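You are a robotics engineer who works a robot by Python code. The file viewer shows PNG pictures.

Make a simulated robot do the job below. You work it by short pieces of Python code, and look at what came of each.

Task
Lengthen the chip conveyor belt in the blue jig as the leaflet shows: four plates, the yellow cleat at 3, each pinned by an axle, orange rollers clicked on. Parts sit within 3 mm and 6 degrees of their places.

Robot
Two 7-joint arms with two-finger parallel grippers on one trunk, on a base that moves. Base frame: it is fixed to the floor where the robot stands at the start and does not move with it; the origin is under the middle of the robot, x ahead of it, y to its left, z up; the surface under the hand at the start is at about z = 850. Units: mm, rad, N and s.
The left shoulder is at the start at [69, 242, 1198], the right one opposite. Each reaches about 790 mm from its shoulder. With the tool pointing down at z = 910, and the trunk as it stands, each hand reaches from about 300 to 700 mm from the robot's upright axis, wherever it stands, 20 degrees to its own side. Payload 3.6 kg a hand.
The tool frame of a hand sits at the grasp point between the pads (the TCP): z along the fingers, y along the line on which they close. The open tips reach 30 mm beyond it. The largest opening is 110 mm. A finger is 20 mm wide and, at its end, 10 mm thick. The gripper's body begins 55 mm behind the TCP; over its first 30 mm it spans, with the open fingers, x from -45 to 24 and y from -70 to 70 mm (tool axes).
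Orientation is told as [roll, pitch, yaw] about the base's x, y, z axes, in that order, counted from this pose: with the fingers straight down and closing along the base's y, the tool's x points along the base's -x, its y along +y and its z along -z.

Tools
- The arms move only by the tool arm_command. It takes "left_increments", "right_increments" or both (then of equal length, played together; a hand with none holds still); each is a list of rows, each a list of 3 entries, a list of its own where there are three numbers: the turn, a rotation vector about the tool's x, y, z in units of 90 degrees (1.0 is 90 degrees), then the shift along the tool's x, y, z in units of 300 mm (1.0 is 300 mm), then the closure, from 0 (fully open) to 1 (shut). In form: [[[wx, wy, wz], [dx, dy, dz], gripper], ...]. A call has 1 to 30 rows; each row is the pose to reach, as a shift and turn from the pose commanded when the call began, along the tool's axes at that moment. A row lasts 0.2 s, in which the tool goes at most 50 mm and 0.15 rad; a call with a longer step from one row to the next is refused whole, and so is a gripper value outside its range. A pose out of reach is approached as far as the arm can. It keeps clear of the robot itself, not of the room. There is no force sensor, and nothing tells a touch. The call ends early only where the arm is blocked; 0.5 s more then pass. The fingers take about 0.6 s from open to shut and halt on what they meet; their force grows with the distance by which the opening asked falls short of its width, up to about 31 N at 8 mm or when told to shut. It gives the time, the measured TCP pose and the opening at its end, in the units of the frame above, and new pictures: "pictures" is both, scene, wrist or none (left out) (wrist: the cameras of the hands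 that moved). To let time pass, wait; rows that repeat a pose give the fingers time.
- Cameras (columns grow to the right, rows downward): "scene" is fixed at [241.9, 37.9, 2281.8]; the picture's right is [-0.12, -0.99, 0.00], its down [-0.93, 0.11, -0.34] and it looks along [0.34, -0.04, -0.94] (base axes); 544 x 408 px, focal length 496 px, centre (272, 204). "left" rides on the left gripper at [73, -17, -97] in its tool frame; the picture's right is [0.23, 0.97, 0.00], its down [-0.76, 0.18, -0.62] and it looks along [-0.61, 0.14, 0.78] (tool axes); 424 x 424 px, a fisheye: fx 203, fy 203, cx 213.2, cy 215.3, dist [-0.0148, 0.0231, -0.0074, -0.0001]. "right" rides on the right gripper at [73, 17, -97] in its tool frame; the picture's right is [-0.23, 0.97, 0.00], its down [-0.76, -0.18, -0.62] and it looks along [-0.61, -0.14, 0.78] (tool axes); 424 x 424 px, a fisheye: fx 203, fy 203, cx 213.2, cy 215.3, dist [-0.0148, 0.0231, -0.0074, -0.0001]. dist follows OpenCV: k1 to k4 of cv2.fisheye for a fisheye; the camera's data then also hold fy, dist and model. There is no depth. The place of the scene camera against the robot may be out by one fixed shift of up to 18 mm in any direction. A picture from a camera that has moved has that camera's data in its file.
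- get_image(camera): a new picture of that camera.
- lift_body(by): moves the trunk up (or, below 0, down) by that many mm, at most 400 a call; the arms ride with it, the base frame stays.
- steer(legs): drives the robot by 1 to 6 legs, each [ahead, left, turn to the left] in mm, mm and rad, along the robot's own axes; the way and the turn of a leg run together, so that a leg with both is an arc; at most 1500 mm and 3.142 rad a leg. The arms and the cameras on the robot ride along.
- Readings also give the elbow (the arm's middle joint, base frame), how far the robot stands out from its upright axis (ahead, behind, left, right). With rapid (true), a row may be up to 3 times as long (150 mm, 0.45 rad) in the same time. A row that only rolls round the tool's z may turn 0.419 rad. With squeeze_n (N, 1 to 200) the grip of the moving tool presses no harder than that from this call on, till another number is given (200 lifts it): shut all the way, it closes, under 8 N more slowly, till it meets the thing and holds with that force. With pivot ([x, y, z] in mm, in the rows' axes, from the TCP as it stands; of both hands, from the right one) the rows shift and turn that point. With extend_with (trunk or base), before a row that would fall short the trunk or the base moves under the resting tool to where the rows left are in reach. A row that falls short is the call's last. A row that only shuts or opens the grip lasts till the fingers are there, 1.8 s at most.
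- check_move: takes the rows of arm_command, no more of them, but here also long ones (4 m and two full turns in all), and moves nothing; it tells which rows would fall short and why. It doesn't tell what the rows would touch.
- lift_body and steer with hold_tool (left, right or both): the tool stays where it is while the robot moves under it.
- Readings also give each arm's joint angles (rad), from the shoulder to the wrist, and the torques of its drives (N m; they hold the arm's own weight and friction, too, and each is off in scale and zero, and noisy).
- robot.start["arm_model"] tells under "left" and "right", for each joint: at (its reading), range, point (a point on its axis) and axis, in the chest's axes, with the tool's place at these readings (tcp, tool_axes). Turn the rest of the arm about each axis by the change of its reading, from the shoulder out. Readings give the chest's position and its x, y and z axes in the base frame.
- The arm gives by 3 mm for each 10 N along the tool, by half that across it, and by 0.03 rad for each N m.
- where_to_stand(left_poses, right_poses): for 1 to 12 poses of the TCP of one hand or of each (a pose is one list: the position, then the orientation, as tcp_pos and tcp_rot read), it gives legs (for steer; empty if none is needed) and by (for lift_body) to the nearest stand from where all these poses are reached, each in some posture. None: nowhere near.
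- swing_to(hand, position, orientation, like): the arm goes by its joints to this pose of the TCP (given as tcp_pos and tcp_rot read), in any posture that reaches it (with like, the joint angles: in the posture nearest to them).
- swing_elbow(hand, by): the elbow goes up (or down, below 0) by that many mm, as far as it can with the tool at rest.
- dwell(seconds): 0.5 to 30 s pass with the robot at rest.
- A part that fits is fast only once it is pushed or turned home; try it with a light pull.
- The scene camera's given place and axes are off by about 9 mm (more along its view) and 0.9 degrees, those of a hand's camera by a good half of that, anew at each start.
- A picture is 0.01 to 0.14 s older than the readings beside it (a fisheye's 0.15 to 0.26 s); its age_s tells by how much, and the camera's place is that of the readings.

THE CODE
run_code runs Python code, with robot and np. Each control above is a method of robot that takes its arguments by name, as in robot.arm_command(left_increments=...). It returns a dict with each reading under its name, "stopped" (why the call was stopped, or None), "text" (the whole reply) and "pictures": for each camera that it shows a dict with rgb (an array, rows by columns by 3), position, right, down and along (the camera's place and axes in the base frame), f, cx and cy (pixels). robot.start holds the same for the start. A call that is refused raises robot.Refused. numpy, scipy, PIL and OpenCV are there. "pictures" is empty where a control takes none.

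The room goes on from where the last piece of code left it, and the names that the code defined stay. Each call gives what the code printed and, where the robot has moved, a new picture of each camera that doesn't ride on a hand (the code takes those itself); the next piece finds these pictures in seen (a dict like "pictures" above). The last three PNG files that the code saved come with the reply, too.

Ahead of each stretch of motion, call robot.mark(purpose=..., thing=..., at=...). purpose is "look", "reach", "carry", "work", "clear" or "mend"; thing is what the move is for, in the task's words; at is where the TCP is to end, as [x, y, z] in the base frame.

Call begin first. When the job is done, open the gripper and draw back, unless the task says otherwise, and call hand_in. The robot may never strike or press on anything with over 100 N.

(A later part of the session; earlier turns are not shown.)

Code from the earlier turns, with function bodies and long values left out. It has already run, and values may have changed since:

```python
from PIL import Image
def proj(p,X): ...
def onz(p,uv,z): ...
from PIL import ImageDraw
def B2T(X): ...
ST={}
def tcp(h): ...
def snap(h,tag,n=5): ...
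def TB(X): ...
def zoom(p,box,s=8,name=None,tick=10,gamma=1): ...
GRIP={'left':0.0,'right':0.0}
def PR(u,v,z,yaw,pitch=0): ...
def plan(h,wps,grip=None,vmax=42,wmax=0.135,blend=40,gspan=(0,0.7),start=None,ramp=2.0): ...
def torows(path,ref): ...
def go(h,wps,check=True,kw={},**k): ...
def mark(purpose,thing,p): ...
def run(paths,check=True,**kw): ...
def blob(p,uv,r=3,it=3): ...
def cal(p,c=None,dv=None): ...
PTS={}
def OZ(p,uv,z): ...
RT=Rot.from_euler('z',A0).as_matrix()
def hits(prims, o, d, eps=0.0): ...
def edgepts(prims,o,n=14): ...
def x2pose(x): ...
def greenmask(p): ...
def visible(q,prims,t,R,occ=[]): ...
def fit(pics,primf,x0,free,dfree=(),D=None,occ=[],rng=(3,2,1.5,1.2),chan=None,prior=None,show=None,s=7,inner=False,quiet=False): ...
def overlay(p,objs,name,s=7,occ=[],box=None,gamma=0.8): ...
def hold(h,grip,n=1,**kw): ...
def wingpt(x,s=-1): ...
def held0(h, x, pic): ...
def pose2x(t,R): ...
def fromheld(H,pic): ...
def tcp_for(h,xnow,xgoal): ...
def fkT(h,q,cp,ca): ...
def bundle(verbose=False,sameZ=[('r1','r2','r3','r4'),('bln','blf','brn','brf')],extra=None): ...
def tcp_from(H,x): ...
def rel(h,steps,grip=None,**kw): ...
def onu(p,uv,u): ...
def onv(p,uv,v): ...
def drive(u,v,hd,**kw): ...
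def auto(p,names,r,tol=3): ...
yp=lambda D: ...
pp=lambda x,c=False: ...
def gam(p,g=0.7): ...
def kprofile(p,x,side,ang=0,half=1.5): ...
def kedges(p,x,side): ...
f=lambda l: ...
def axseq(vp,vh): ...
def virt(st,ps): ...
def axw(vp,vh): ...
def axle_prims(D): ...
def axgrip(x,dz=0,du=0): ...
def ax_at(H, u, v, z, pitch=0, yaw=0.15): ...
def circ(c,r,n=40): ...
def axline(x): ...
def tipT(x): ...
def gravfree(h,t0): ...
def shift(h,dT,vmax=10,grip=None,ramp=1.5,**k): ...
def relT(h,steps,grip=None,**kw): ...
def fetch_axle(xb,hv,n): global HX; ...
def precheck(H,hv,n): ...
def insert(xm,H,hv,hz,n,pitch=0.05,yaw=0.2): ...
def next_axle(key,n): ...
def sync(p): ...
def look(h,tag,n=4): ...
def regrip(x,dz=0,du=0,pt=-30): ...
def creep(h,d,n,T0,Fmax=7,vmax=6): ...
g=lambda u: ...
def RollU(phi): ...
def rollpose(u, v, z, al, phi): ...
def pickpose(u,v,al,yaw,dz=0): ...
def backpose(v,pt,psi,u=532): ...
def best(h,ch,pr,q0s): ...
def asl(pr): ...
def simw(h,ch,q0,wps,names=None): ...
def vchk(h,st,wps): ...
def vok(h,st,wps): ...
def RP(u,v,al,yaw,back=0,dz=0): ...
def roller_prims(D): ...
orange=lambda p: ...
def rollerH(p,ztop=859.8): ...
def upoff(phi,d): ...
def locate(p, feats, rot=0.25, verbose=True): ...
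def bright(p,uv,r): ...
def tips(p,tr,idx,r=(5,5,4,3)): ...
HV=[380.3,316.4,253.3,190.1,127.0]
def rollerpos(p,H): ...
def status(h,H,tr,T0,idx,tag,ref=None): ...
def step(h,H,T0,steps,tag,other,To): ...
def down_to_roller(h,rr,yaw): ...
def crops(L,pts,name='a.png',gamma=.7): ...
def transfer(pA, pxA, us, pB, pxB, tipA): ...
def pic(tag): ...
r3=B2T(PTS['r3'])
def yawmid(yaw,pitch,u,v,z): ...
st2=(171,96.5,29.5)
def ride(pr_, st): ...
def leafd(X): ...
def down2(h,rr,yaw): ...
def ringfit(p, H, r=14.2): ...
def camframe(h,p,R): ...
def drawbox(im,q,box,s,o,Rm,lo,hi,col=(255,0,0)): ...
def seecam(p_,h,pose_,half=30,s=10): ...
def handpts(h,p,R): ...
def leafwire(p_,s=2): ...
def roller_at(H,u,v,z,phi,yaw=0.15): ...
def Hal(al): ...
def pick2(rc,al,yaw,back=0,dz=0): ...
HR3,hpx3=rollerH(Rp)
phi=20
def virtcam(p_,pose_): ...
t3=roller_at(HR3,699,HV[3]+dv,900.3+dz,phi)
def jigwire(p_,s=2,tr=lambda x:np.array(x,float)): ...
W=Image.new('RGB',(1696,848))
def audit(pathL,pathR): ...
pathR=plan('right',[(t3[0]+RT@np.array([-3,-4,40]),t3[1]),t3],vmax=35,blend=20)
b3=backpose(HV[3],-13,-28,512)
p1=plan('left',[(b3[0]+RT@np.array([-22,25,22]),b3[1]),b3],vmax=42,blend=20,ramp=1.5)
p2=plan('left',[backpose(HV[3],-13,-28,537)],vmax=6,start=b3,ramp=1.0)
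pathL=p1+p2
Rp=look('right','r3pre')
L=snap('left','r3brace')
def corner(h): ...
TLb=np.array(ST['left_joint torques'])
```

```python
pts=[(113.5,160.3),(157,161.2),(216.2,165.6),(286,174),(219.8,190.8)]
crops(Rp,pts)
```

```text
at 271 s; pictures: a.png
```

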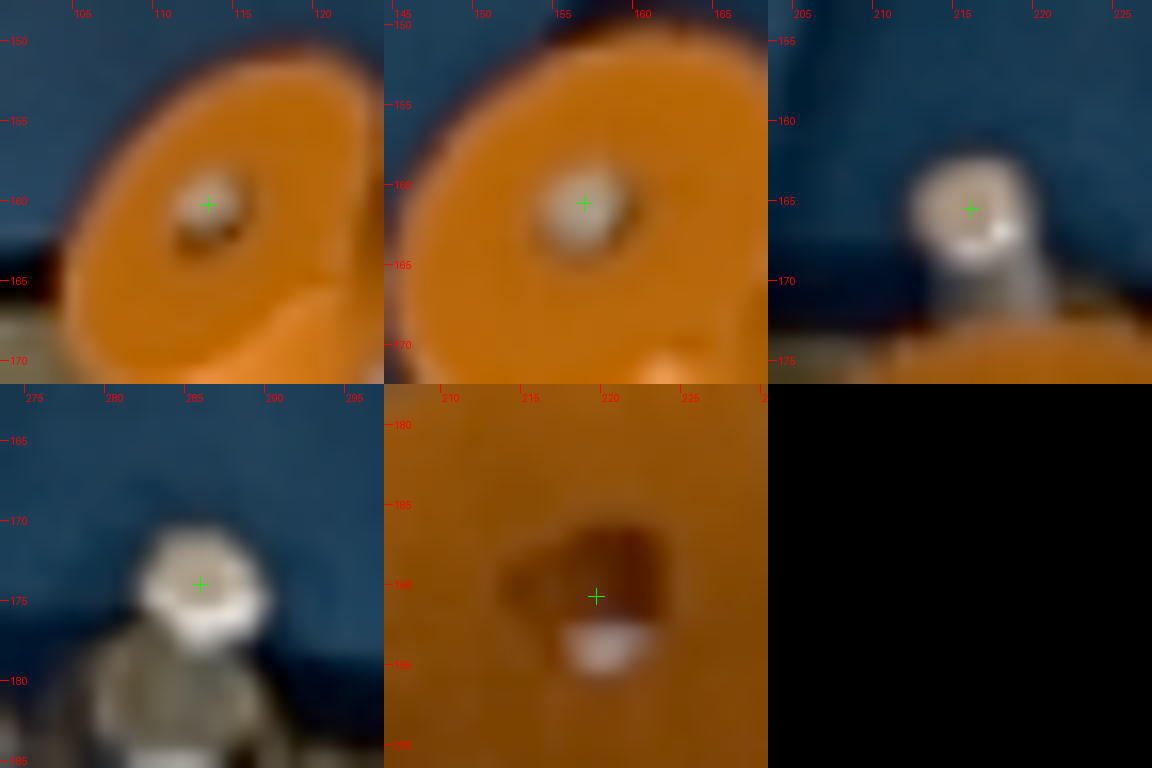

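```python
fe=[([681,HV[1],900.1],np.array([113.4,160.3])),([681,HV[2],900.1],np.array([156.9,161.3])),([681,HV[3],900.1],np.array([215.9,165.4])),([681,HV[4],900.1],np.array([286.1,173.8]))]
tr5,z=locate(Rp,fe)
X=tr5([681+z[6],HV[3],900.1]);print(X)
for ut in (678,X[0],683): print(ut,onu(Rp,fe[2][1],ut))
print('roller',rollerpos(Rp,HR3))
q=cal(Rp);print('axis',RT.T@q['tR']@HR3[1])
im=zoom(Rp,(90,120,380,270),5,gamma=.7);d=ImageDraw.Draw(im)
def dots(d,q,X,box,s,col=(255,0,0)):
    for x,y in (proj(q,TB(np.array(X,float)))-box[:2]+.5)*s: d.ellipse([x-1.5,y-1.5,x+1.5,y+1.5],fill=col)
t=np.linspace(0,2*np.pi,24);box=np.array([90,120])
for v_ in (63.8,127,190.1): dots(d,q,tr5(np.c_[np.full(24,662.3),v_+7.85*np.cos(t),900.3+7.85*np.sin(t)]),box,5)
for j in (1,2,3,4):
    dots(d,q,tr5([[668,HV[j]-o,zz] for o in (21.5,41.5) for zz in (847.5,870,892.5,916)]),box,5,(0,255,0))
im.save('a.png')
```

```text
shift [-0.61  2.4   1.3   0.03 -0.    0.19 -0.08] sd [1.47 0.25 0.34 0.16 0.25 0.2  1.41] res [-0.2 -0.1  0.   0.   0.3 -0.  -0.2  0.1]
[680.50357041 192.51981376 901.37088033]
678 [678.         193.62405681 899.90554501]
680.5035704051242 [680.50357041 192.81784131 901.45567199]
683 [683.         192.01392534 903.00137762]
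roller [699.13216247 177.19099722 937.57276379]
axis [0.99995283 0.00564804 0.00790216]
at 271 s; pictures: a.png
```

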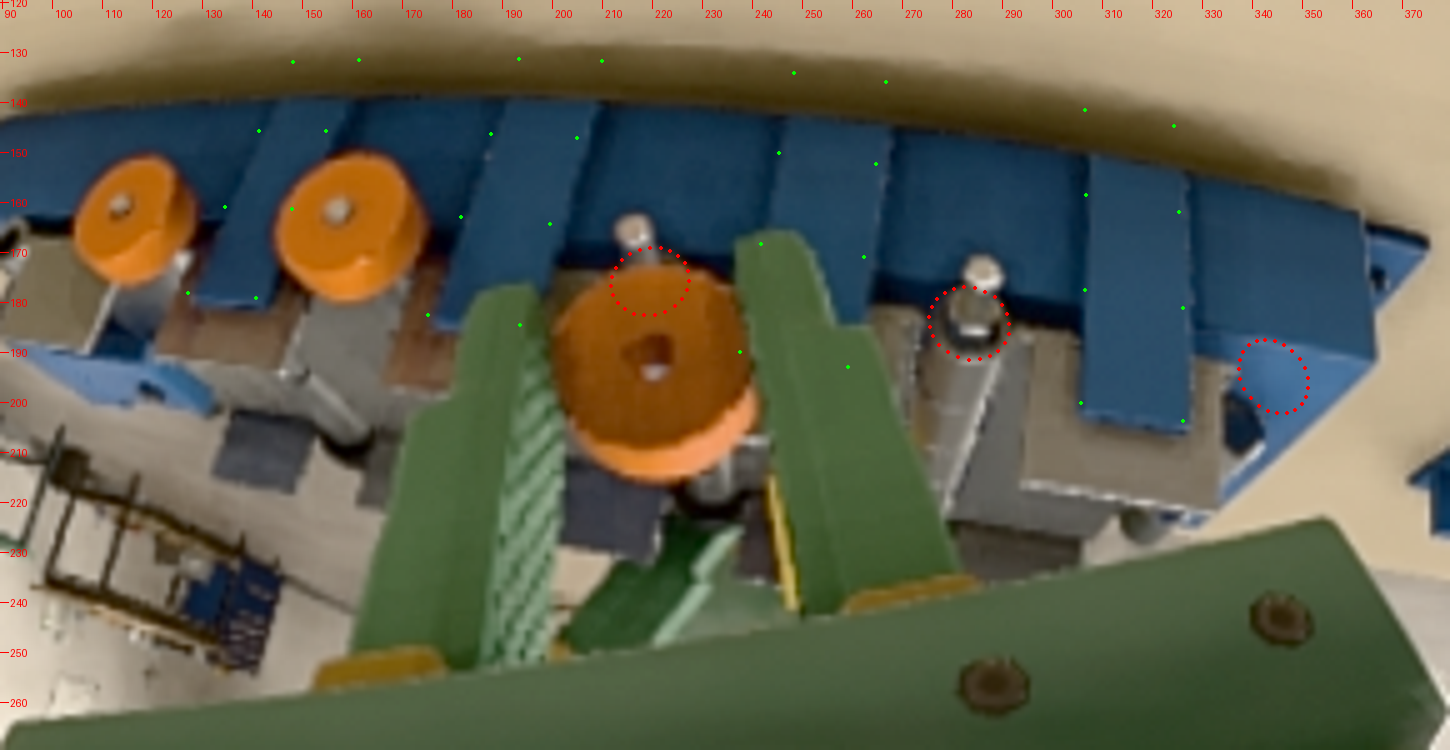

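```python
tip=np.array([680.5,192.7,901.4]);rp=rollerpos(Rp,HR3)
d=tip+[9.8,0,0]-rp;pr,Rr_=tcp('right')
print('leaf',leafd(handpts('right',pr+RT@(d+[3,0,0]),Rr_)))
mark('carry','orange roller 3',pr+RT@d)
go('right',[(pr+RT@(d+[3,0,0]),Rr_),(pr+RT@d,Rr_)],vmax=14,blend=4)
Rp=look('right','r3al')
print('roller',rollerpos(Rp,HR3))
pp=[proj(cal(Rp),TB(tr5([681,HV[i],900.1]))) for i in range(1,5)];print(pp)
zoom(Rp,(90,130,330,270),5,'b.png',gamma=.8)
crops(Rp,[pp[0],pp[1],pp[3]])
TR0=np.array(ST['right_joint torques'])
```

```text
leaf 19.729931218051448
t 272.5 rows 5 chest [241.5, 38.7, 1198.4]
right T [710.2 184.6 919.2] rpy [ -23.03  -28.76 -167.93] w 28.1 q [1.34, 0.689, -1.361, 1.271, -1.74, 1.766, 0.367] tq [22.62, 1.07, 7.78, 1.55, 0.55, 0.46, -0.04]
roller [690.03120716 193.00079751 901.48788839]
[array([105.79162522, 184.9597039 ]), array([154.46863762, 190.3503747 ]), array([223.53439733, 199.22247634]), array([303.62049776, 211.31122213])]
at 273 s; pictures: scene, b.png, a.png
```

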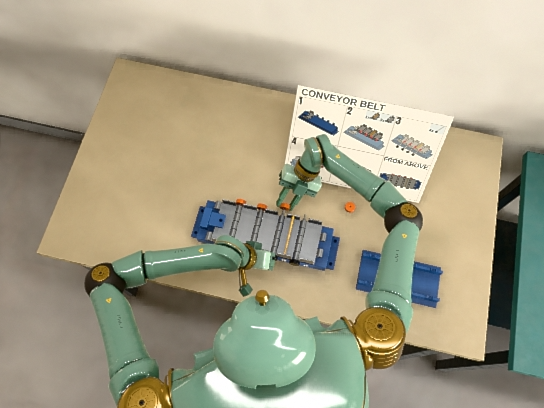

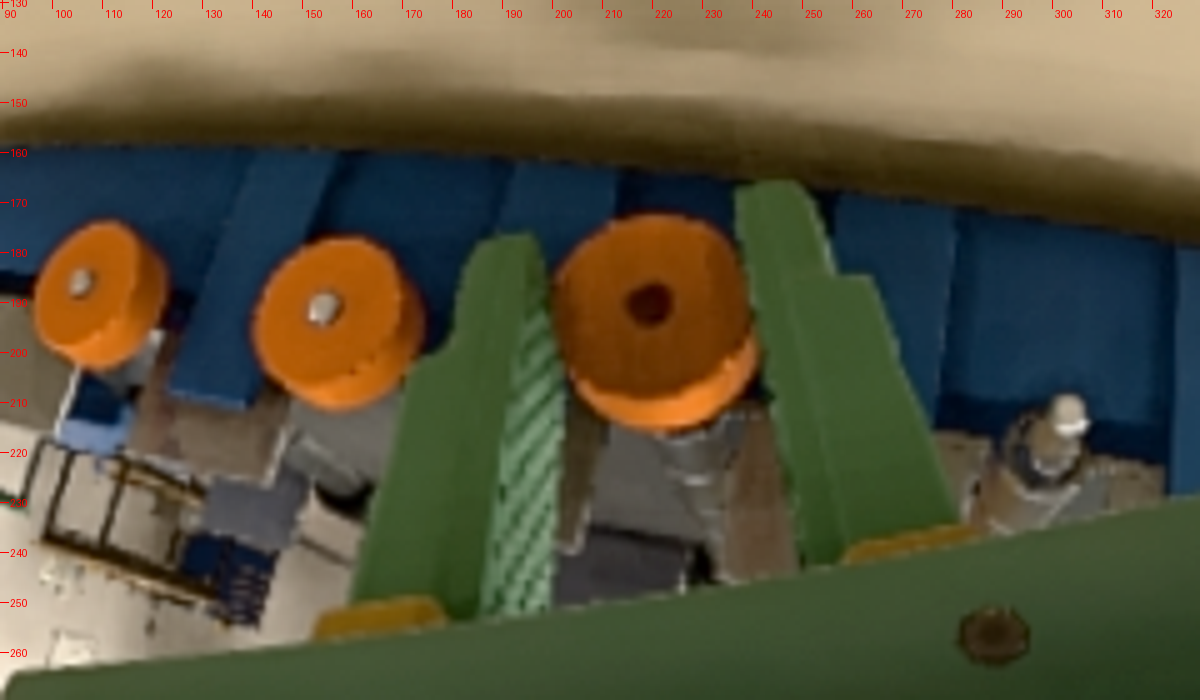

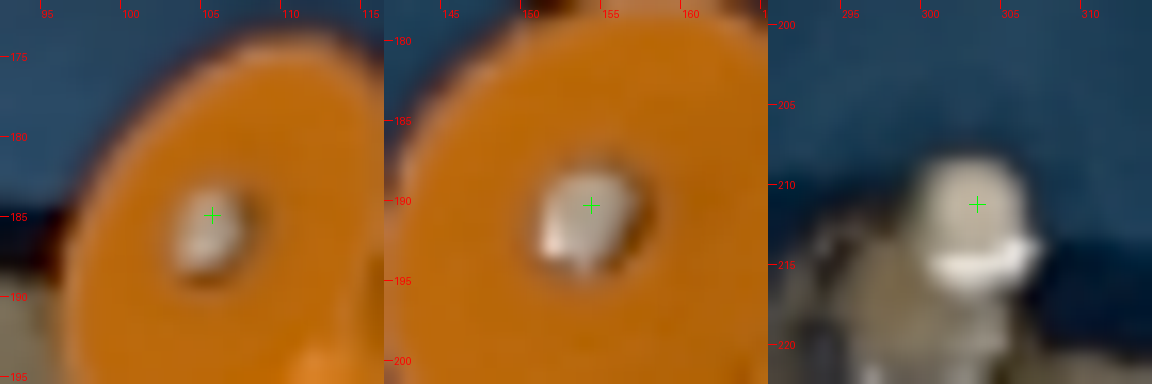

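```python
RA=pic('r3pre')
tA=onu(RA,(215.9,165.4),680.5)
t2=transfer(RA,[(113.4,160.3),(156.9,161.3),(286.1,173.8)],[680.1,680.3,680.7],Rp,[(105.6,185.8),(154.2,190.9),(303.2,211.7)],tA)
print(tA,t2,rollerpos(Rp,HR3),t2-rollerpos(Rp,HR3))
```

```text
shift [-0.25  0.39  0.44  0.06  0.   -0.01] sd [0.38 0.2  0.21 0.1  0.15 0.14] res [ 0.1 -0.1 -0.1  0.1  0.   0. ]
[680.5        192.81899107 901.45346131] [680.25459026 193.21206645 901.89526256] [690.03120716 193.00079751 901.48788839] [-9.7766169   0.21126894  0.40737418]
at 273 s; pictures: none, as the robot has not moved
```

```python
pr,Rr_=tcp('right')
mark('work','orange roller 3',pr+RT@np.array([-16,0.2,0.4]))
Rp=step('right',HR3,TR0,[[-2,0.2,0.4],[-5,0.2,0.4],[-9,0.2,0.4],[-11,0.2,0.4]],'r3in1','left',TLb)
zoom(Rp,(165,150,275,230),8,'a.png',gamma=.7)
```

```text
right T [698.8 185.8 918.9] rpy [ -22.86  -28.99 -168.04] w 28.1 q [1.328, 0.709, -1.353, 1.333, -1.742, 1.745, 0.415] tq [21.35, 1.95, 8.27, 2.21, 0.67, 0.44, -0.07]
F [ 0.   0.2 -0.1] roller [679.73 193.18 902.18] | other F [-0.4  0.6  0.2] [515.4 201.7 923.3]
at 275 s; pictures: scene, a.png
```

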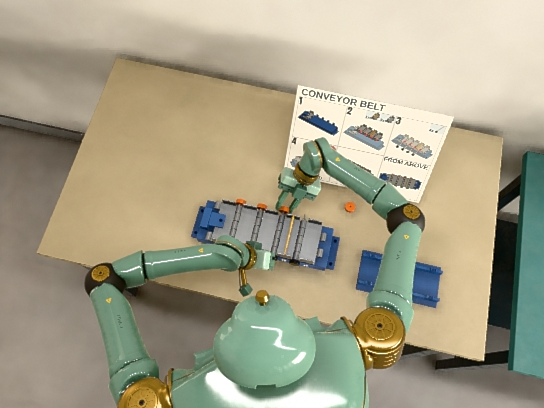

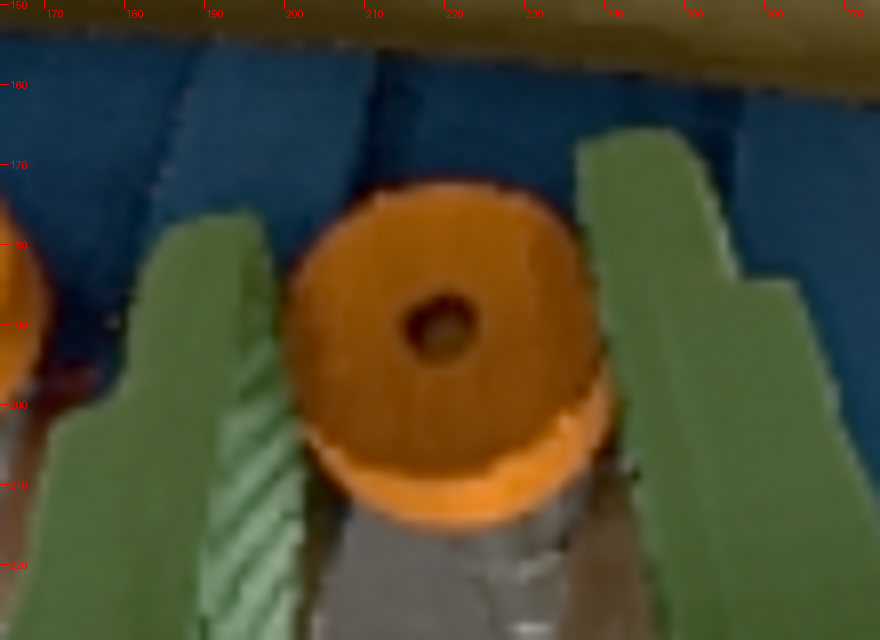

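```python
Rp=step('right',HR3,TR0,[[-3,0,0],[-7,0,0],[-10.5,0,0],[-13.5,0,0]],'r3in2','left',TLb)
zoom(Rp,(165,150,275,230),8,'a.png',gamma=.7)
```

```text
right T [692.5 185.6 920.2] rpy [ -22.98  -28.76 -168.27] w 28.1 q [1.318, 0.726, -1.344, 1.386, -1.745, 1.726, 0.457] tq [14.22, -2.06, 5.41, 8.03, 2.64, 2.87, 0.08]
F [-19.5  -3.   -2.2] roller [672.84 192.7  902.66] | other F [ 4.1 -0.4 -0.6] [516.5 200.9 923.7]
at 276 s; pictures: scene, a.png
```

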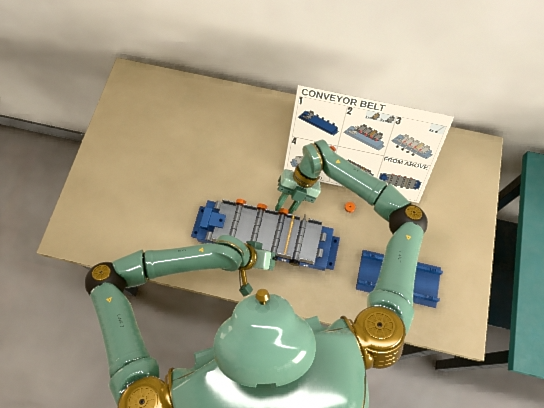

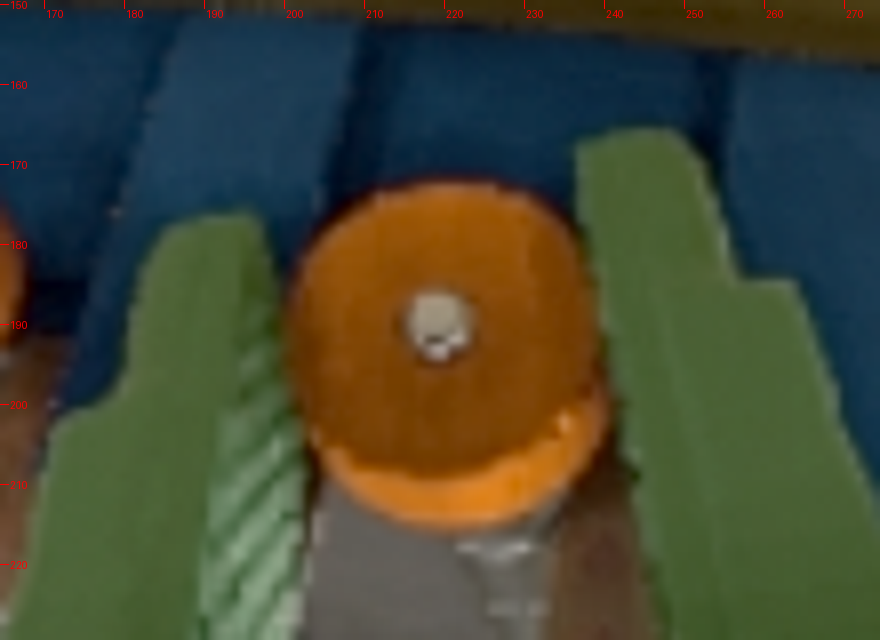

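```python
pr,Rr_=tcp('right')
mark('work','orange roller 3',pr+RT@np.array([1,0,0]))
Rp=step('right',HR3,TR0,[[4,0,0],[8,0,0],[10.3,0,0]],'r3pull','left',TLb)
zoom(Rp,(165,150,275,230),8,'a.png',gamma=.7)
```

```text
right T [692.1 184.8 917.7] rpy [ -22.86  -29.34 -167.81] w 28.1 q [1.323, 0.709, -1.353, 1.349, -1.74, 1.744, 0.428] tq [24.75, 2.45, 9.46, -0.39, -0.26, -1.14, 0.06]
F [ 8.8  4.7 -0.4] roller [672.93 192.9  901.1 ] | other F [-2.2  0.5  0.1] [514.9 201.5 924.1]
at 278 s; pictures: scene, a.png
```

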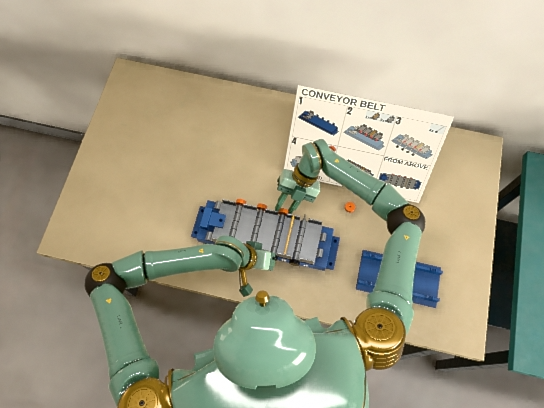

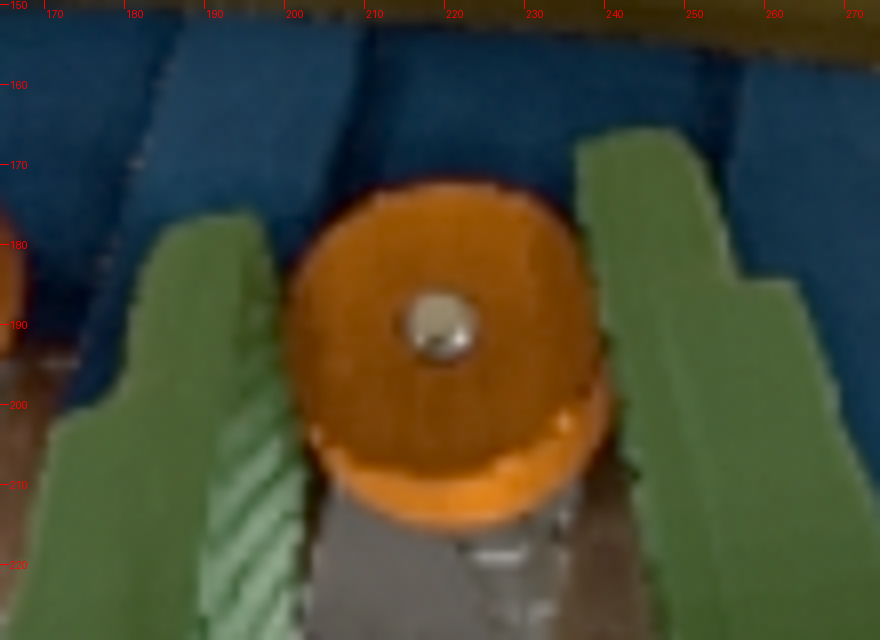

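```python
pr,Rr_=tcp('right')
mark('clear','orange roller 3',pr+RT@np.array([26,-15,42]))
relT('right',[[-3,0,0]])
hold('right',40)
pr,Rr_=tcp('right');pl,Rl=tcp('left')
y3=255
hov=pick2(r3,59,y3,12,32)
pathR=plan('right',[(pr+RT@np.array([24,-15,44]),Rr_),PR(725,80,985,228,5),(hov[0]+RT@np.array([-4,8,28]),PR(0,0,0,y3-3,52)[1]),hov],grip=46,vmax=42,blend=18,gspan=(0.3,0.7))
b4=backpose(HV[4],-13,-28,512)
off=RT@np.array([-6.3,0,0])   # the commanded pose stands this far ahead of the measured one
pathL=plan('left',[(pl+RT@np.array([-25,0,0]),Rl),(b4[0]+off,b4[1])],vmax=20,blend=6)
audit(pathL,pathR)
X=handpts('right',*pick2(r3,59,y3));print(np.round(X[:12]),leafd(X))
```

```text
right T [692.  184.7 917.7] rpy [ -22.69  -29.22 -167.93] w 28.1 q [1.323, 0.712, -1.351, 1.358, -1.742, 1.74, 0.436] tq [21.53, 1.97, 8.48, 1.88, 0.73, 0.11, 0.1]
right T [692.1 185.  918.1] rpy [ -22.75  -29.11 -168.33] w 40.2 q [1.321, 0.716, -1.347, 1.363, -1.742, 1.735, 0.449] tq [20.39, 2.65, 8.08, 2.41, 0.58, 0.24, -0.01]
0 [511. 202. 924.] [697. 182. 926.] leafR 38 hands 147 lowL 881 lowR 886
1 [498. 202. 924.] [710. 173. 952.] leafR 39 hands 173 lowL 881 lowR 911
2 [490. 191. 924.] [717. 160. 965.] leafR 47 hands 182 lowL 881 lowR 924
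3 [490. 174. 924.] [718. 148. 968.] leafR 56 hands 174 lowL 881 lowR 927
4 [490. 157. 924.] [719. 137. 971.] leafR 67 hands 165 lowL 881 lowR 931
5 [490. 144. 924.] [721. 125. 974.] leafR 79 hands 156 lowL 881 lowR 935
6 [490. 140. 924.] [722. 113. 976.] leafR 93 hands 145 lowL 881 lowR 940
7 [490. 140. 924.] [723. 102. 979.] leafR 108 hands 134 lowL 881 lowR 945
8 [490. 140. 924.] [724.  90. 982.] leafR 108 hands 126 lowL 881 lowR 950
9 [490. 140. 924.] [725.  78. 984.] leafR 106 hands 122 lowL 881 lowR 952
10 [490. 140. 924.] [728.  64. 978.] leafR 99 hands 127 lowL 881 lowR 945
11 [490. 140. 924.] [730.  50. 971.] leafR 93 hands 136 lowL 881 lowR 939
12 [490. 140. 924.] [732.  36. 965.] leafR 88 hands 150 lowL 881 lowR 932
13 [490. 140. 924.] [734.  23. 959.] leafR 83 hands 162 lowL 881 lowR 927
14 [490. 140. 924.] [737.   9. 953.] leafR 79 hands 170 lowL 881 lowR 922
15 [490. 140. 924.] [739.  -5. 946.] leafR 73 hands 182 lowL 881 lowR 918
16 [490. 140. 924.] [741. -18. 937.] leafR 66 hands 197 lowL 881 lowR 911
17 [490. 140. 924.] [744. -24. 919.] leafR 54 hands 211 lowL 881 lowR 894
18 [490. 140. 924.] [745. -26. 912.] leafR 48 hands 216 lowL 881 lowR 888
every row is in reach
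[[ 662.  -66.  864.]
 [ 655.  -91.  879.]
 [ 797. -102.  864.]
 [ 791. -127.  879.]
 [ 671.  -32.  923.]
 [ 665.  -57.  938.]
 [ 806.  -68.  923.]
 [ 800.  -93.  938.]
 [ 638. -137.  905.]
 [ 783. -175.  905.]
 [ 651.  -89.  987.]
 [ 796. -128.  987.]] 25.398463122350158
at 279 s; pictures: scene
```

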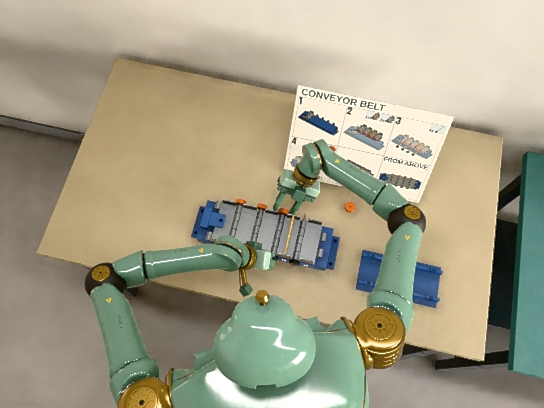

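```python
S=snap('scene','r3done')
print([np.round(OZ(S,px,z_)) for px,z_ in [((364,250),870),((443,268),870),((437,306),850),((356,289),850)]])
mark('reach','orange roller 4',pick2(r3,59,y3)[0])
run({'left':pathL,'right':pathR})
Rp=look('right','overR3')
c=proj(cal(Rp),PTS['r3']);b=blob(Rp,c,6);rr=OZ(Rp,b,859.8);print(c,b,rr)
Image.fromarray(Rp['rgb']).resize((848,848),Image.BICUBIC).save('a.png')
TL0=np.array(ST['left_joint torques']);print(corner('left'))
```

```text
[array([627., -61., 870.]), array([ 628., -289.,  870.]), array([ 522., -291.,  850.]), array([515., -61., 850.])]
t 283.6 rows 19 chest [243.5, 39.2, 1199.4]
left T [496.8 140.4 922.7] rpy [-28.82 -12.38   6.72] w 0.0 q [1.424, 0.141, -1.702, 1.998, 1.405, -1.194, 1.798] tq [11.55, -1.34, 6.96, 2.13, 0.02, 0.34, -0.05]
right T [746.5 -25.1 911.3] rpy [  -0.74   59.01 -105.75] w 45.4 q [1.203, 1.573, -1.702, 1.838, -0.265, 0.457, -1.977] tq [8.63, 6.32, 7.78, 0.9, 0.18, 0.42, 0.02]
[226.01104021 200.49470466] [224.76643476 199.15272512] [752.32475064   4.27653744 859.8       ]
[513.4513254  127.79009346 898.98408091]
at 284 s; pictures: scene, a.png
```

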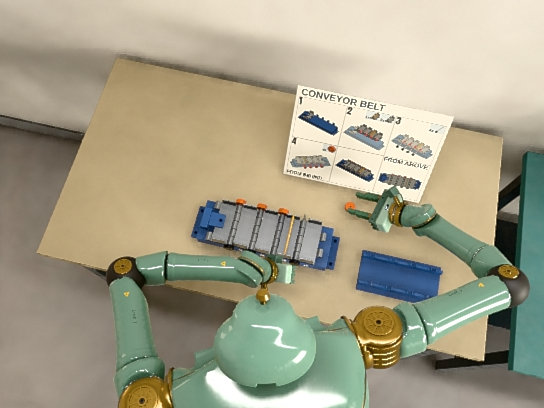

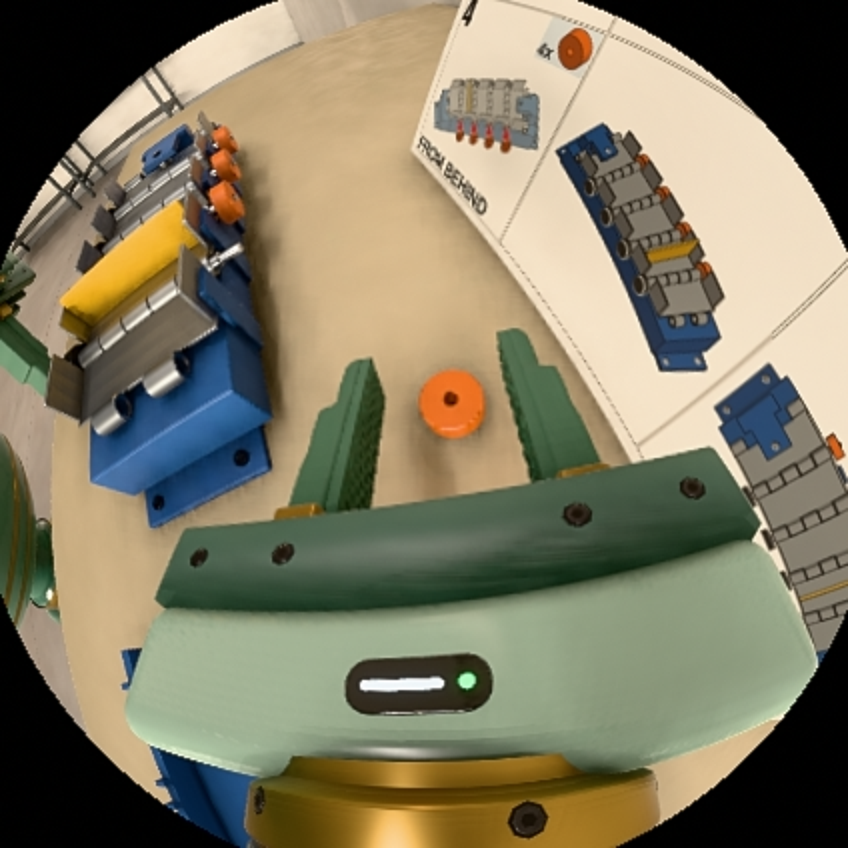

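```python
def down3(h,rr,al,yaw):
    go(h,[pick2(rr,al,yaw,3,10),pick2(rr,al,yaw,0,0.3)],vmax=14,blend=4)
    p=look(h,'atR');q=cal(p)
    c=proj(q,TB(rr));hh=blob(p,c,7);X=onz(q,hh,859.8);ct=q['tR'].T@(X-[0,0,5.8]-q['tp']);print(c,hh,B2T(X),ct)
    lc=B2T(q['tp']+q['tR']@[-9.6,0,30]);print('low corner',lc)
    e=q['tR']@(ct-[-7.3,0,26.5]);e=RT.T@e;e[2]=850.5-lc[2];print('corr',e)
    return p,e
Rp,e=down3('right',rr,59,y3)
zoom(Rp,(150,130,300,280),5,'a.png')
```

```text
t 285.4 rows 5 chest [243.6, 39.1, 1199.4]
right T [748.  -15.2 874.5] rpy [   0.17   59.24 -104.78] w 45.4 q [1.115, 1.478, -1.703, 1.752, -0.033, 0.44, -2.236] tq [9.28, 6.52, 7.11, 1.28, 0.21, 0.49, 0.03]
[219.67554774 189.80362901] [219.17374882 189.44424261] [752.1080927    4.71582877 859.8       ] [-7.34671568 -0.50306979 27.85453308]
low corner [752.77723464   5.25446165 850.96758818]
corr [-0.18955117  1.23180557 -0.46758818]
at 286 s; pictures: scene, a.png
```

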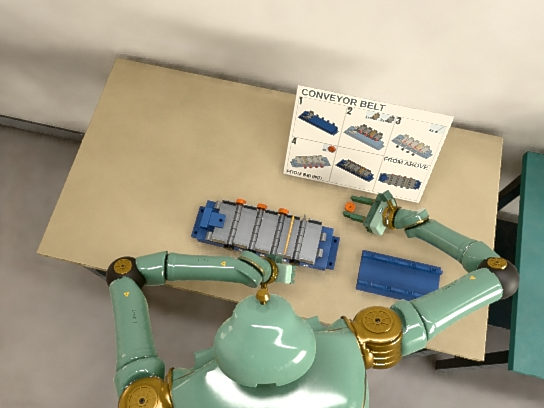

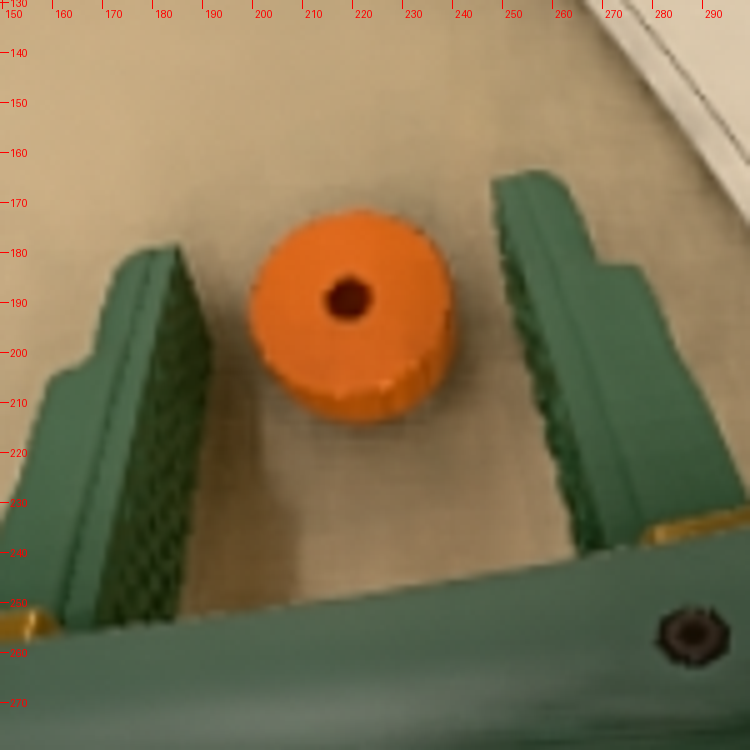

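```python
relT('right',[[-0.2,1.2,-0.4]]*4,grip=0)
Rp=look('right','r4grip')
HR4,hpx4=rollerH(Rp)
ringfit(Rp,HR4).save('a.png')
dv,dz=upoff(phi,38)
t4=roller_at(HR4,699,HV[4]+2.5+dv,901.5+dz,phi)
pr,Rr_=tcp('right');pl,Rl=tcp('left')
pathR=plan('right',[(pr+RT@np.array([-3,0,55]),Rr_),PR(728,55,982,226,5),(t4[0]+RT@np.array([-2,-5,30]),t4[1]),t4],vmax=40,blend=20)
p2=plan('left',[backpose(HV[4],-13,-28,537)],vmax=6)
pathL=[(pl,Rl,GRIP['left'])]*(len(pathR)-len(p2))+p2
audit(pathL,pathR)
```

```text
right T [748.1 -14.  873.6] rpy [   0.11   59.3  -104.95] w 28.6 q [1.114, 1.477, -1.703, 1.758, -0.031, 0.433, -2.232] tq [8.68, 6.7, 6.72, 0.34, 0.19, 0.41, -0.07]
hole px [219.43360307 190.03963958] centre in tool [-7.24631073 -0.31184013 26.79915895] axis [ 0.85993836  0.00058425 -0.51039757]
0 [497. 140. 923.] [747. -13. 884.] leafR 31 hands 203 lowL 879 lowR 860
1 [497. 140. 923.] [745. -13. 913.] leafR 48 hands 204 lowL 879 lowR 889
2 [497. 140. 923.] [743.  -6. 934.] leafR 64 hands 188 lowL 879 lowR 908
3 [497. 140. 923.] [741.   2. 941.] leafR 69 hands 177 lowL 879 lowR 912
4 [497. 140. 923.] [739.  11. 948.] leafR 74 hands 167 lowL 879 lowR 916
5 [497. 140. 923.] [737.  19. 954.] leafR 79 hands 161 lowL 879 lowR 922
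6 [497. 140. 923.] [734.  28. 961.] leafR 84 hands 153 lowL 879 lowR 928
7 [497. 140. 923.] [732.  36. 967.] leafR 89 hands 141 lowL 879 lowR 934
8 [497. 140. 923.] [730.  45. 974.] leafR 95 hands 131 lowL 879 lowR 941
9 [497. 140. 923.] [728.  53. 980.] leafR 102 hands 126 lowL 879 lowR 949
10 [497. 140. 923.] [727.  61. 982.] leafR 106 hands 127 lowL 879 lowR 950
11 [497. 140. 923.] [725.  68. 983.] leafR 106 hands 133 lowL 879 lowR 948
12 [498. 140. 923.] [724.  74. 983.] leafR 93 hands 140 lowL 879 lowR 947
13 [502. 140. 923.] [722.  81. 984.] leafR 81 hands 147 lowL 880 lowR 945
14 [506. 140. 923.] [721.  88. 984.] leafR 70 hands 153 lowL 880 lowR 944
15 [511. 140. 924.] [719.  95. 985.] leafR 62 hands 156 lowL 880 lowR 944
16 [516. 140. 924.] [718. 101. 985.] leafR 55 hands 153 lowL 881 lowR 945
17 [520. 140. 924.] [718. 108. 965.] leafR 40 hands 159 lowL 881 lowR 925
18 [521. 140. 924.] [719. 110. 955.] leafR 34 hands 158 lowL 881 lowR 915
every row is in reach
at 287 s; pictures: scene, a.png
```

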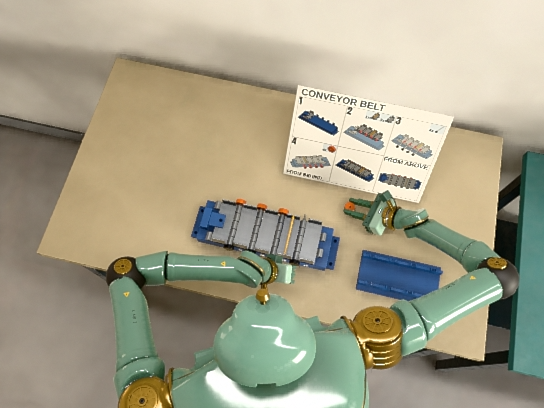

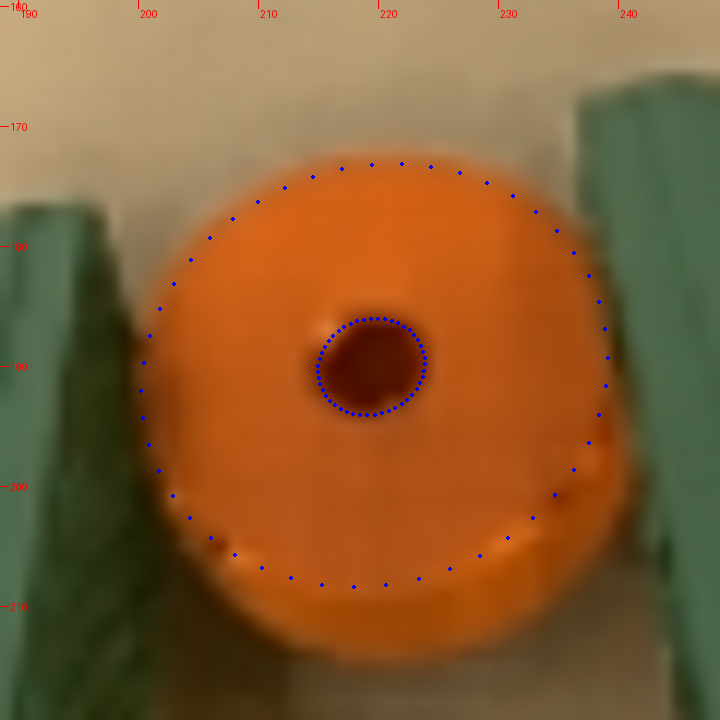

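```python
mark('carry','orange roller 4',t4[0])
run({'left':pathL,'right':pathR})
Rp=look('right','r4pre');L=snap('left','r4brace');sync(L)
print('left corner',corner('left'),'F',gravfree('left',TL0))
pp=[proj(cal(Rp),TB(tr5([681,HV[i],900.1]))) for i in range(1,5)];print(pp)
zoom(Rp,(70,110,320,260),5,'b.png',gamma=.8)
crops(Rp,pp)
```

```text
t 292.3 rows 19 chest [241.9, 38.6, 1198.8]
left T [515.1 137.5 924.3] rpy [-28.65 -10.71   5.63] w 0.0 q [1.438, 0.106, -1.684, 1.895, 1.508, -1.176, 1.686] tq [15.29, 0.61, 9.47, -2.25, -1.93, 0.13, -0.02]
right T [719.4 109.4 955.2] rpy [ -22.8   -28.76 -168.44] w 28.6 q [1.426, 0.92, -1.424, 1.431, -1.669, 1.817, 0.305] tq [20.41, 2.63, 8.15, 0.66, 0.55, 0.52, -0.06]
left corner [531.26168183 125.14970841 901.22771045] F [13.2  0.3  0.3]
[array([ 84.03817703, 161.03152503]), array([115.3855155 , 160.64425915]), array([159.58649309, 161.52667217]), array([219.14242582, 165.31715846])]
at 293 s; pictures: scene, b.png, a.png
```

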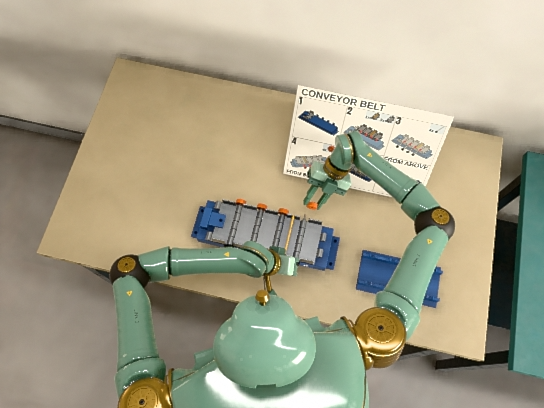

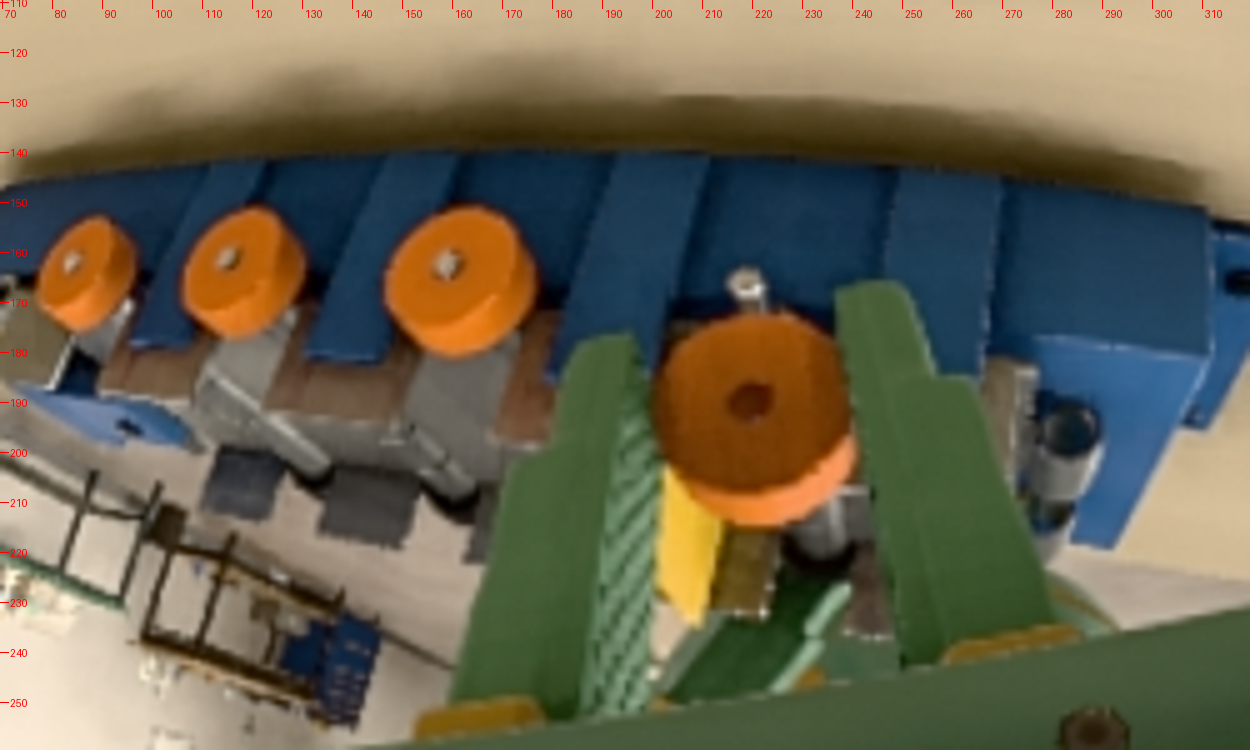

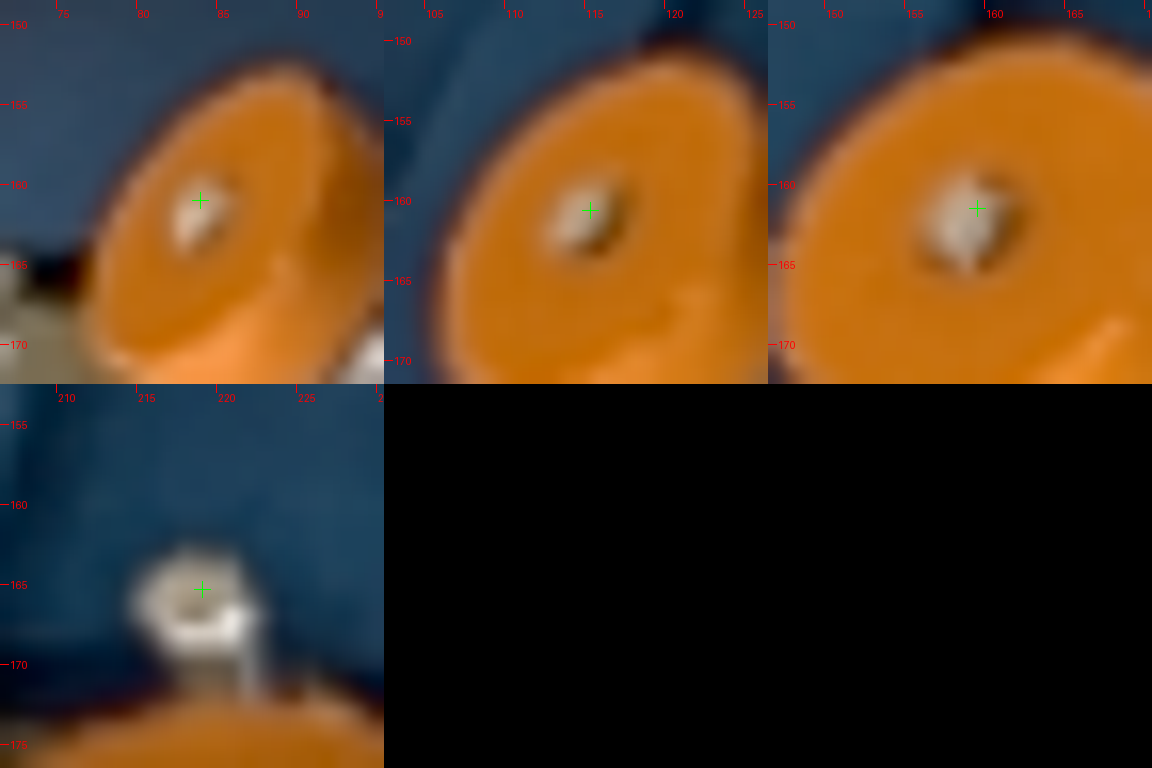

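```python
fe=[([681,HV[1],900.1],np.array([83.8,161.6])),([681,HV[2],900.1],np.array([115.0,161.0])),([681,HV[3],900.1],np.array([158.9,162.1])),([681,HV[4],900.1],np.array([218.6,165.8]))]
tr6,z=locate(Rp,fe)
X=tr6([681+z[6],HV[4],900.1]);print(X)
for ut in (679,X[0],682): print(ut,onu(Rp,fe[3][1],ut))
ut4=(X[0]+680.5)/2
tip=onu(Rp,fe[3][1],ut4);rp=rollerpos(Rp,HR4);print('tip',tip,'roller',rp)
d=tip+[9.8,0,0]-rp;pr,Rr_=tcp('right');pl,Rl=tcp('left')
print('leaf',leafd(handpts('right',pr+RT@(d+[3,0,0]),Rr_)))
assert abs(ut4-680.5)<1.5
mark('carry','orange roller 4',pr+RT@d)
run({'right':plan('right',[(pr+RT@(d+[3,0,0]),Rr_),(pr+RT@d,Rr_)],vmax=14,blend=4),'left':plan('left',[(pl+RT@np.array([2,0,0]),Rl)],vmax=6)})
Rp=look('right','r4al')
print('roller',rollerpos(Rp,HR4),'brace',gravfree('left',TL0))
pp=[proj(cal(Rp),TB(tr6([681+z[6],HV[i],900.1]))) for i in range(1,5)];print(pp)
zoom(Rp,(60,130,330,270),5,'b.png',gamma=.8)
crops(Rp,pp[:3])
TR0=np.array(ST['right_joint torques'])
```

```text
shift [-0.71  2.95  1.83  0.07 -0.    0.12 -0.1 ] sd [1.52 0.52 0.44 0.17 0.25 0.21 1.41] res [-0.1 -0.2 -0.   0.1  0.2 -0.1 -0.1  0.1]
[680.45095687 129.96681602 901.78299601]
679 [679.         130.3672425  900.79560625]
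680.4509568705687 [680.45095687 129.91526606 901.70016632]
682 [682.         129.43273553 902.66587564]
tip [680.47547844 129.90762754 901.71545363] roller [699.6151632  117.0154657  937.68769763]
leaf 20.648746941002763
t 294.1 rows 5 chest [241.4, 38.8, 1198.8]
right T [710.5 121.8 916.9] rpy [ -22.8   -28.65 -168.44] w 28.6 q [1.351, 0.878, -1.424, 1.415, -1.67, 1.728, 0.335] tq [19.61, 2.92, 8.53, 1.78, 0.58, 0.3, 0.01]
left T [515.3 137.7 924.8] rpy [-28.71 -10.54   5.35] w 0.0 q [1.44, 0.105, -1.682, 1.89, 1.518, -1.176, 1.679] tq [16.27, 1.22, 10.54, -3.38, -2.61, 0.07, -0.03]
roller [690.56381454 130.26152326 899.92104663] brace [16.5  1.3  1.2]
[array([ 73.10055614, 183.65735725]), array([105.60231148, 186.96889303]), array([154.00791462, 192.42844957]), array([222.6200322 , 201.22815504])]
at 295 s; pictures: scene, b.png, a.png
```

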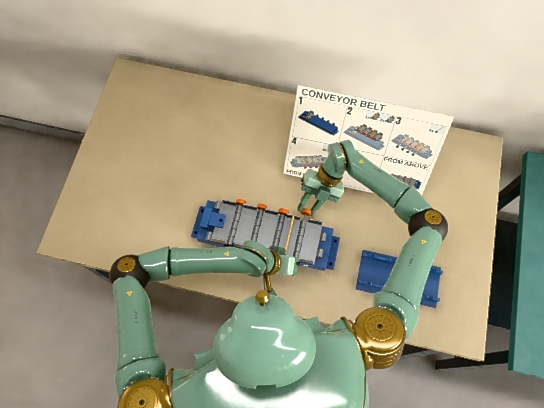

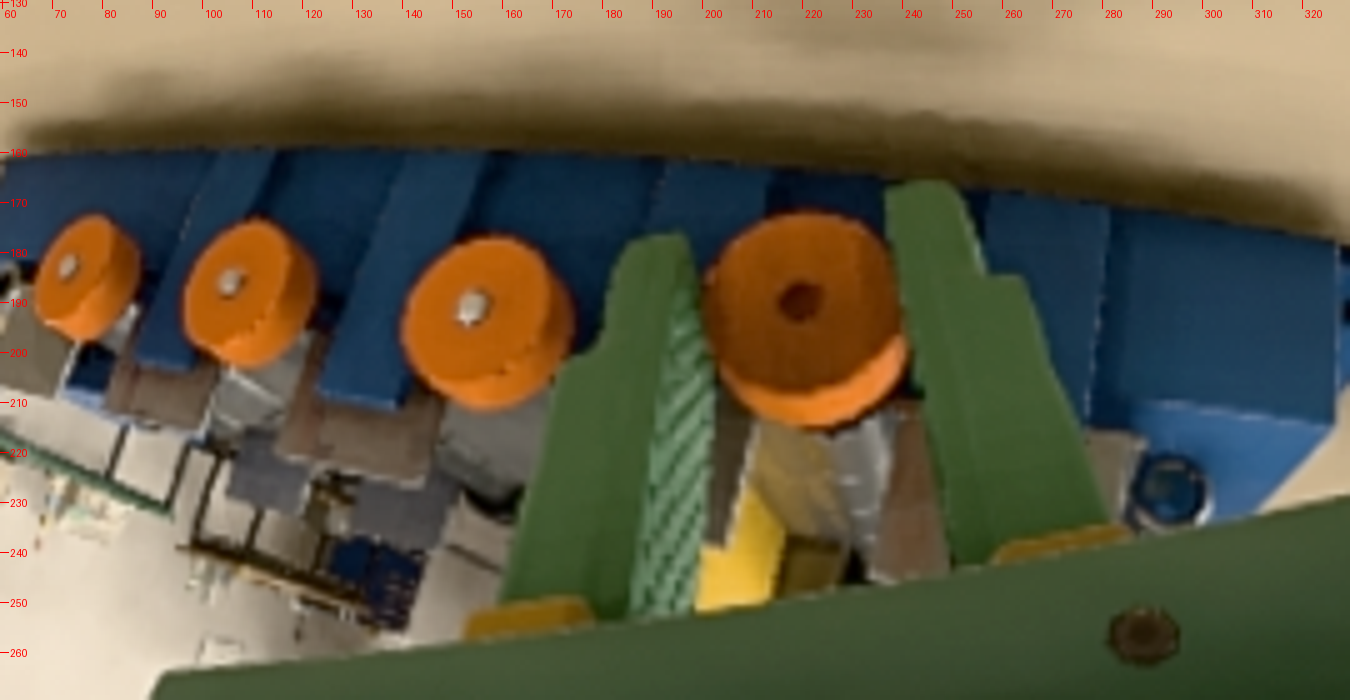

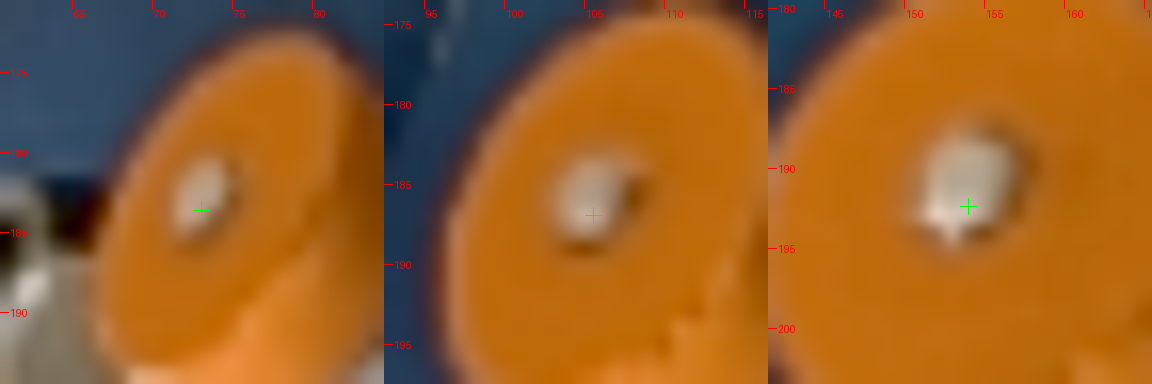

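```python
RA=pic('r4pre')
tA=onu(RA,(218.6,165.8),ut4)
t2=transfer(RA,[(83.8,161.6),(115.0,161.0),(158.9,162.1)],[680.1,680.2,680.35],Rp,[(73.0,182.7),(105.4,186.0),(153.9,190.9)],tA)
e=t2-rollerpos(Rp,HR4);print(tA,t2,rollerpos(Rp,HR4),e)
assert np.abs(e[1:]).max()<1.5 and abs(e[0]+9.8)<1.5
pr,Rr_=tcp('right')
mark('work','orange roller 4',pr+RT@np.array([-16,e[1],e[2]]))
Rp=step('right',HR4,TR0,[[-2,e[1],e[2]],[-5,e[1],e[2]],[-9,e[1],e[2]],[-11,e[1],e[2]]],'r4in1','left',TL0)
zoom(Rp,(165,150,275,230),8,'a.png',gamma=.7)
```

```text
shift [ 1.07 -0.26 -0.92  0.02  0.   -0.01] sd [0.86 0.71 0.45 0.12 0.15 0.14] res [ 0.   0.2  0.1 -0.3 -0.1  0.2]
[680.47547844 129.90762754 901.71545363] [681.54920946 129.64412174 900.79924269] [690.56381454 130.26152326 899.92104663] [-9.01460508 -0.61740152  0.87819606]
right T [699.5 121.4 920.2] rpy [ -22.69  -28.65 -168.44] w 28.6 q [1.34, 0.901, -1.414, 1.477, -1.67, 1.707, 0.379] tq [18.93, 2.74, 8.35, 1.6, 0.67, 0.7, -0.13]
F [-0.9  0.7 -0.6] roller [679.57 129.83 901.95] | other F [16.9  0.  -0.2] [515.3 137.7 924.8]
at 296 s; pictures: scene, a.png
```

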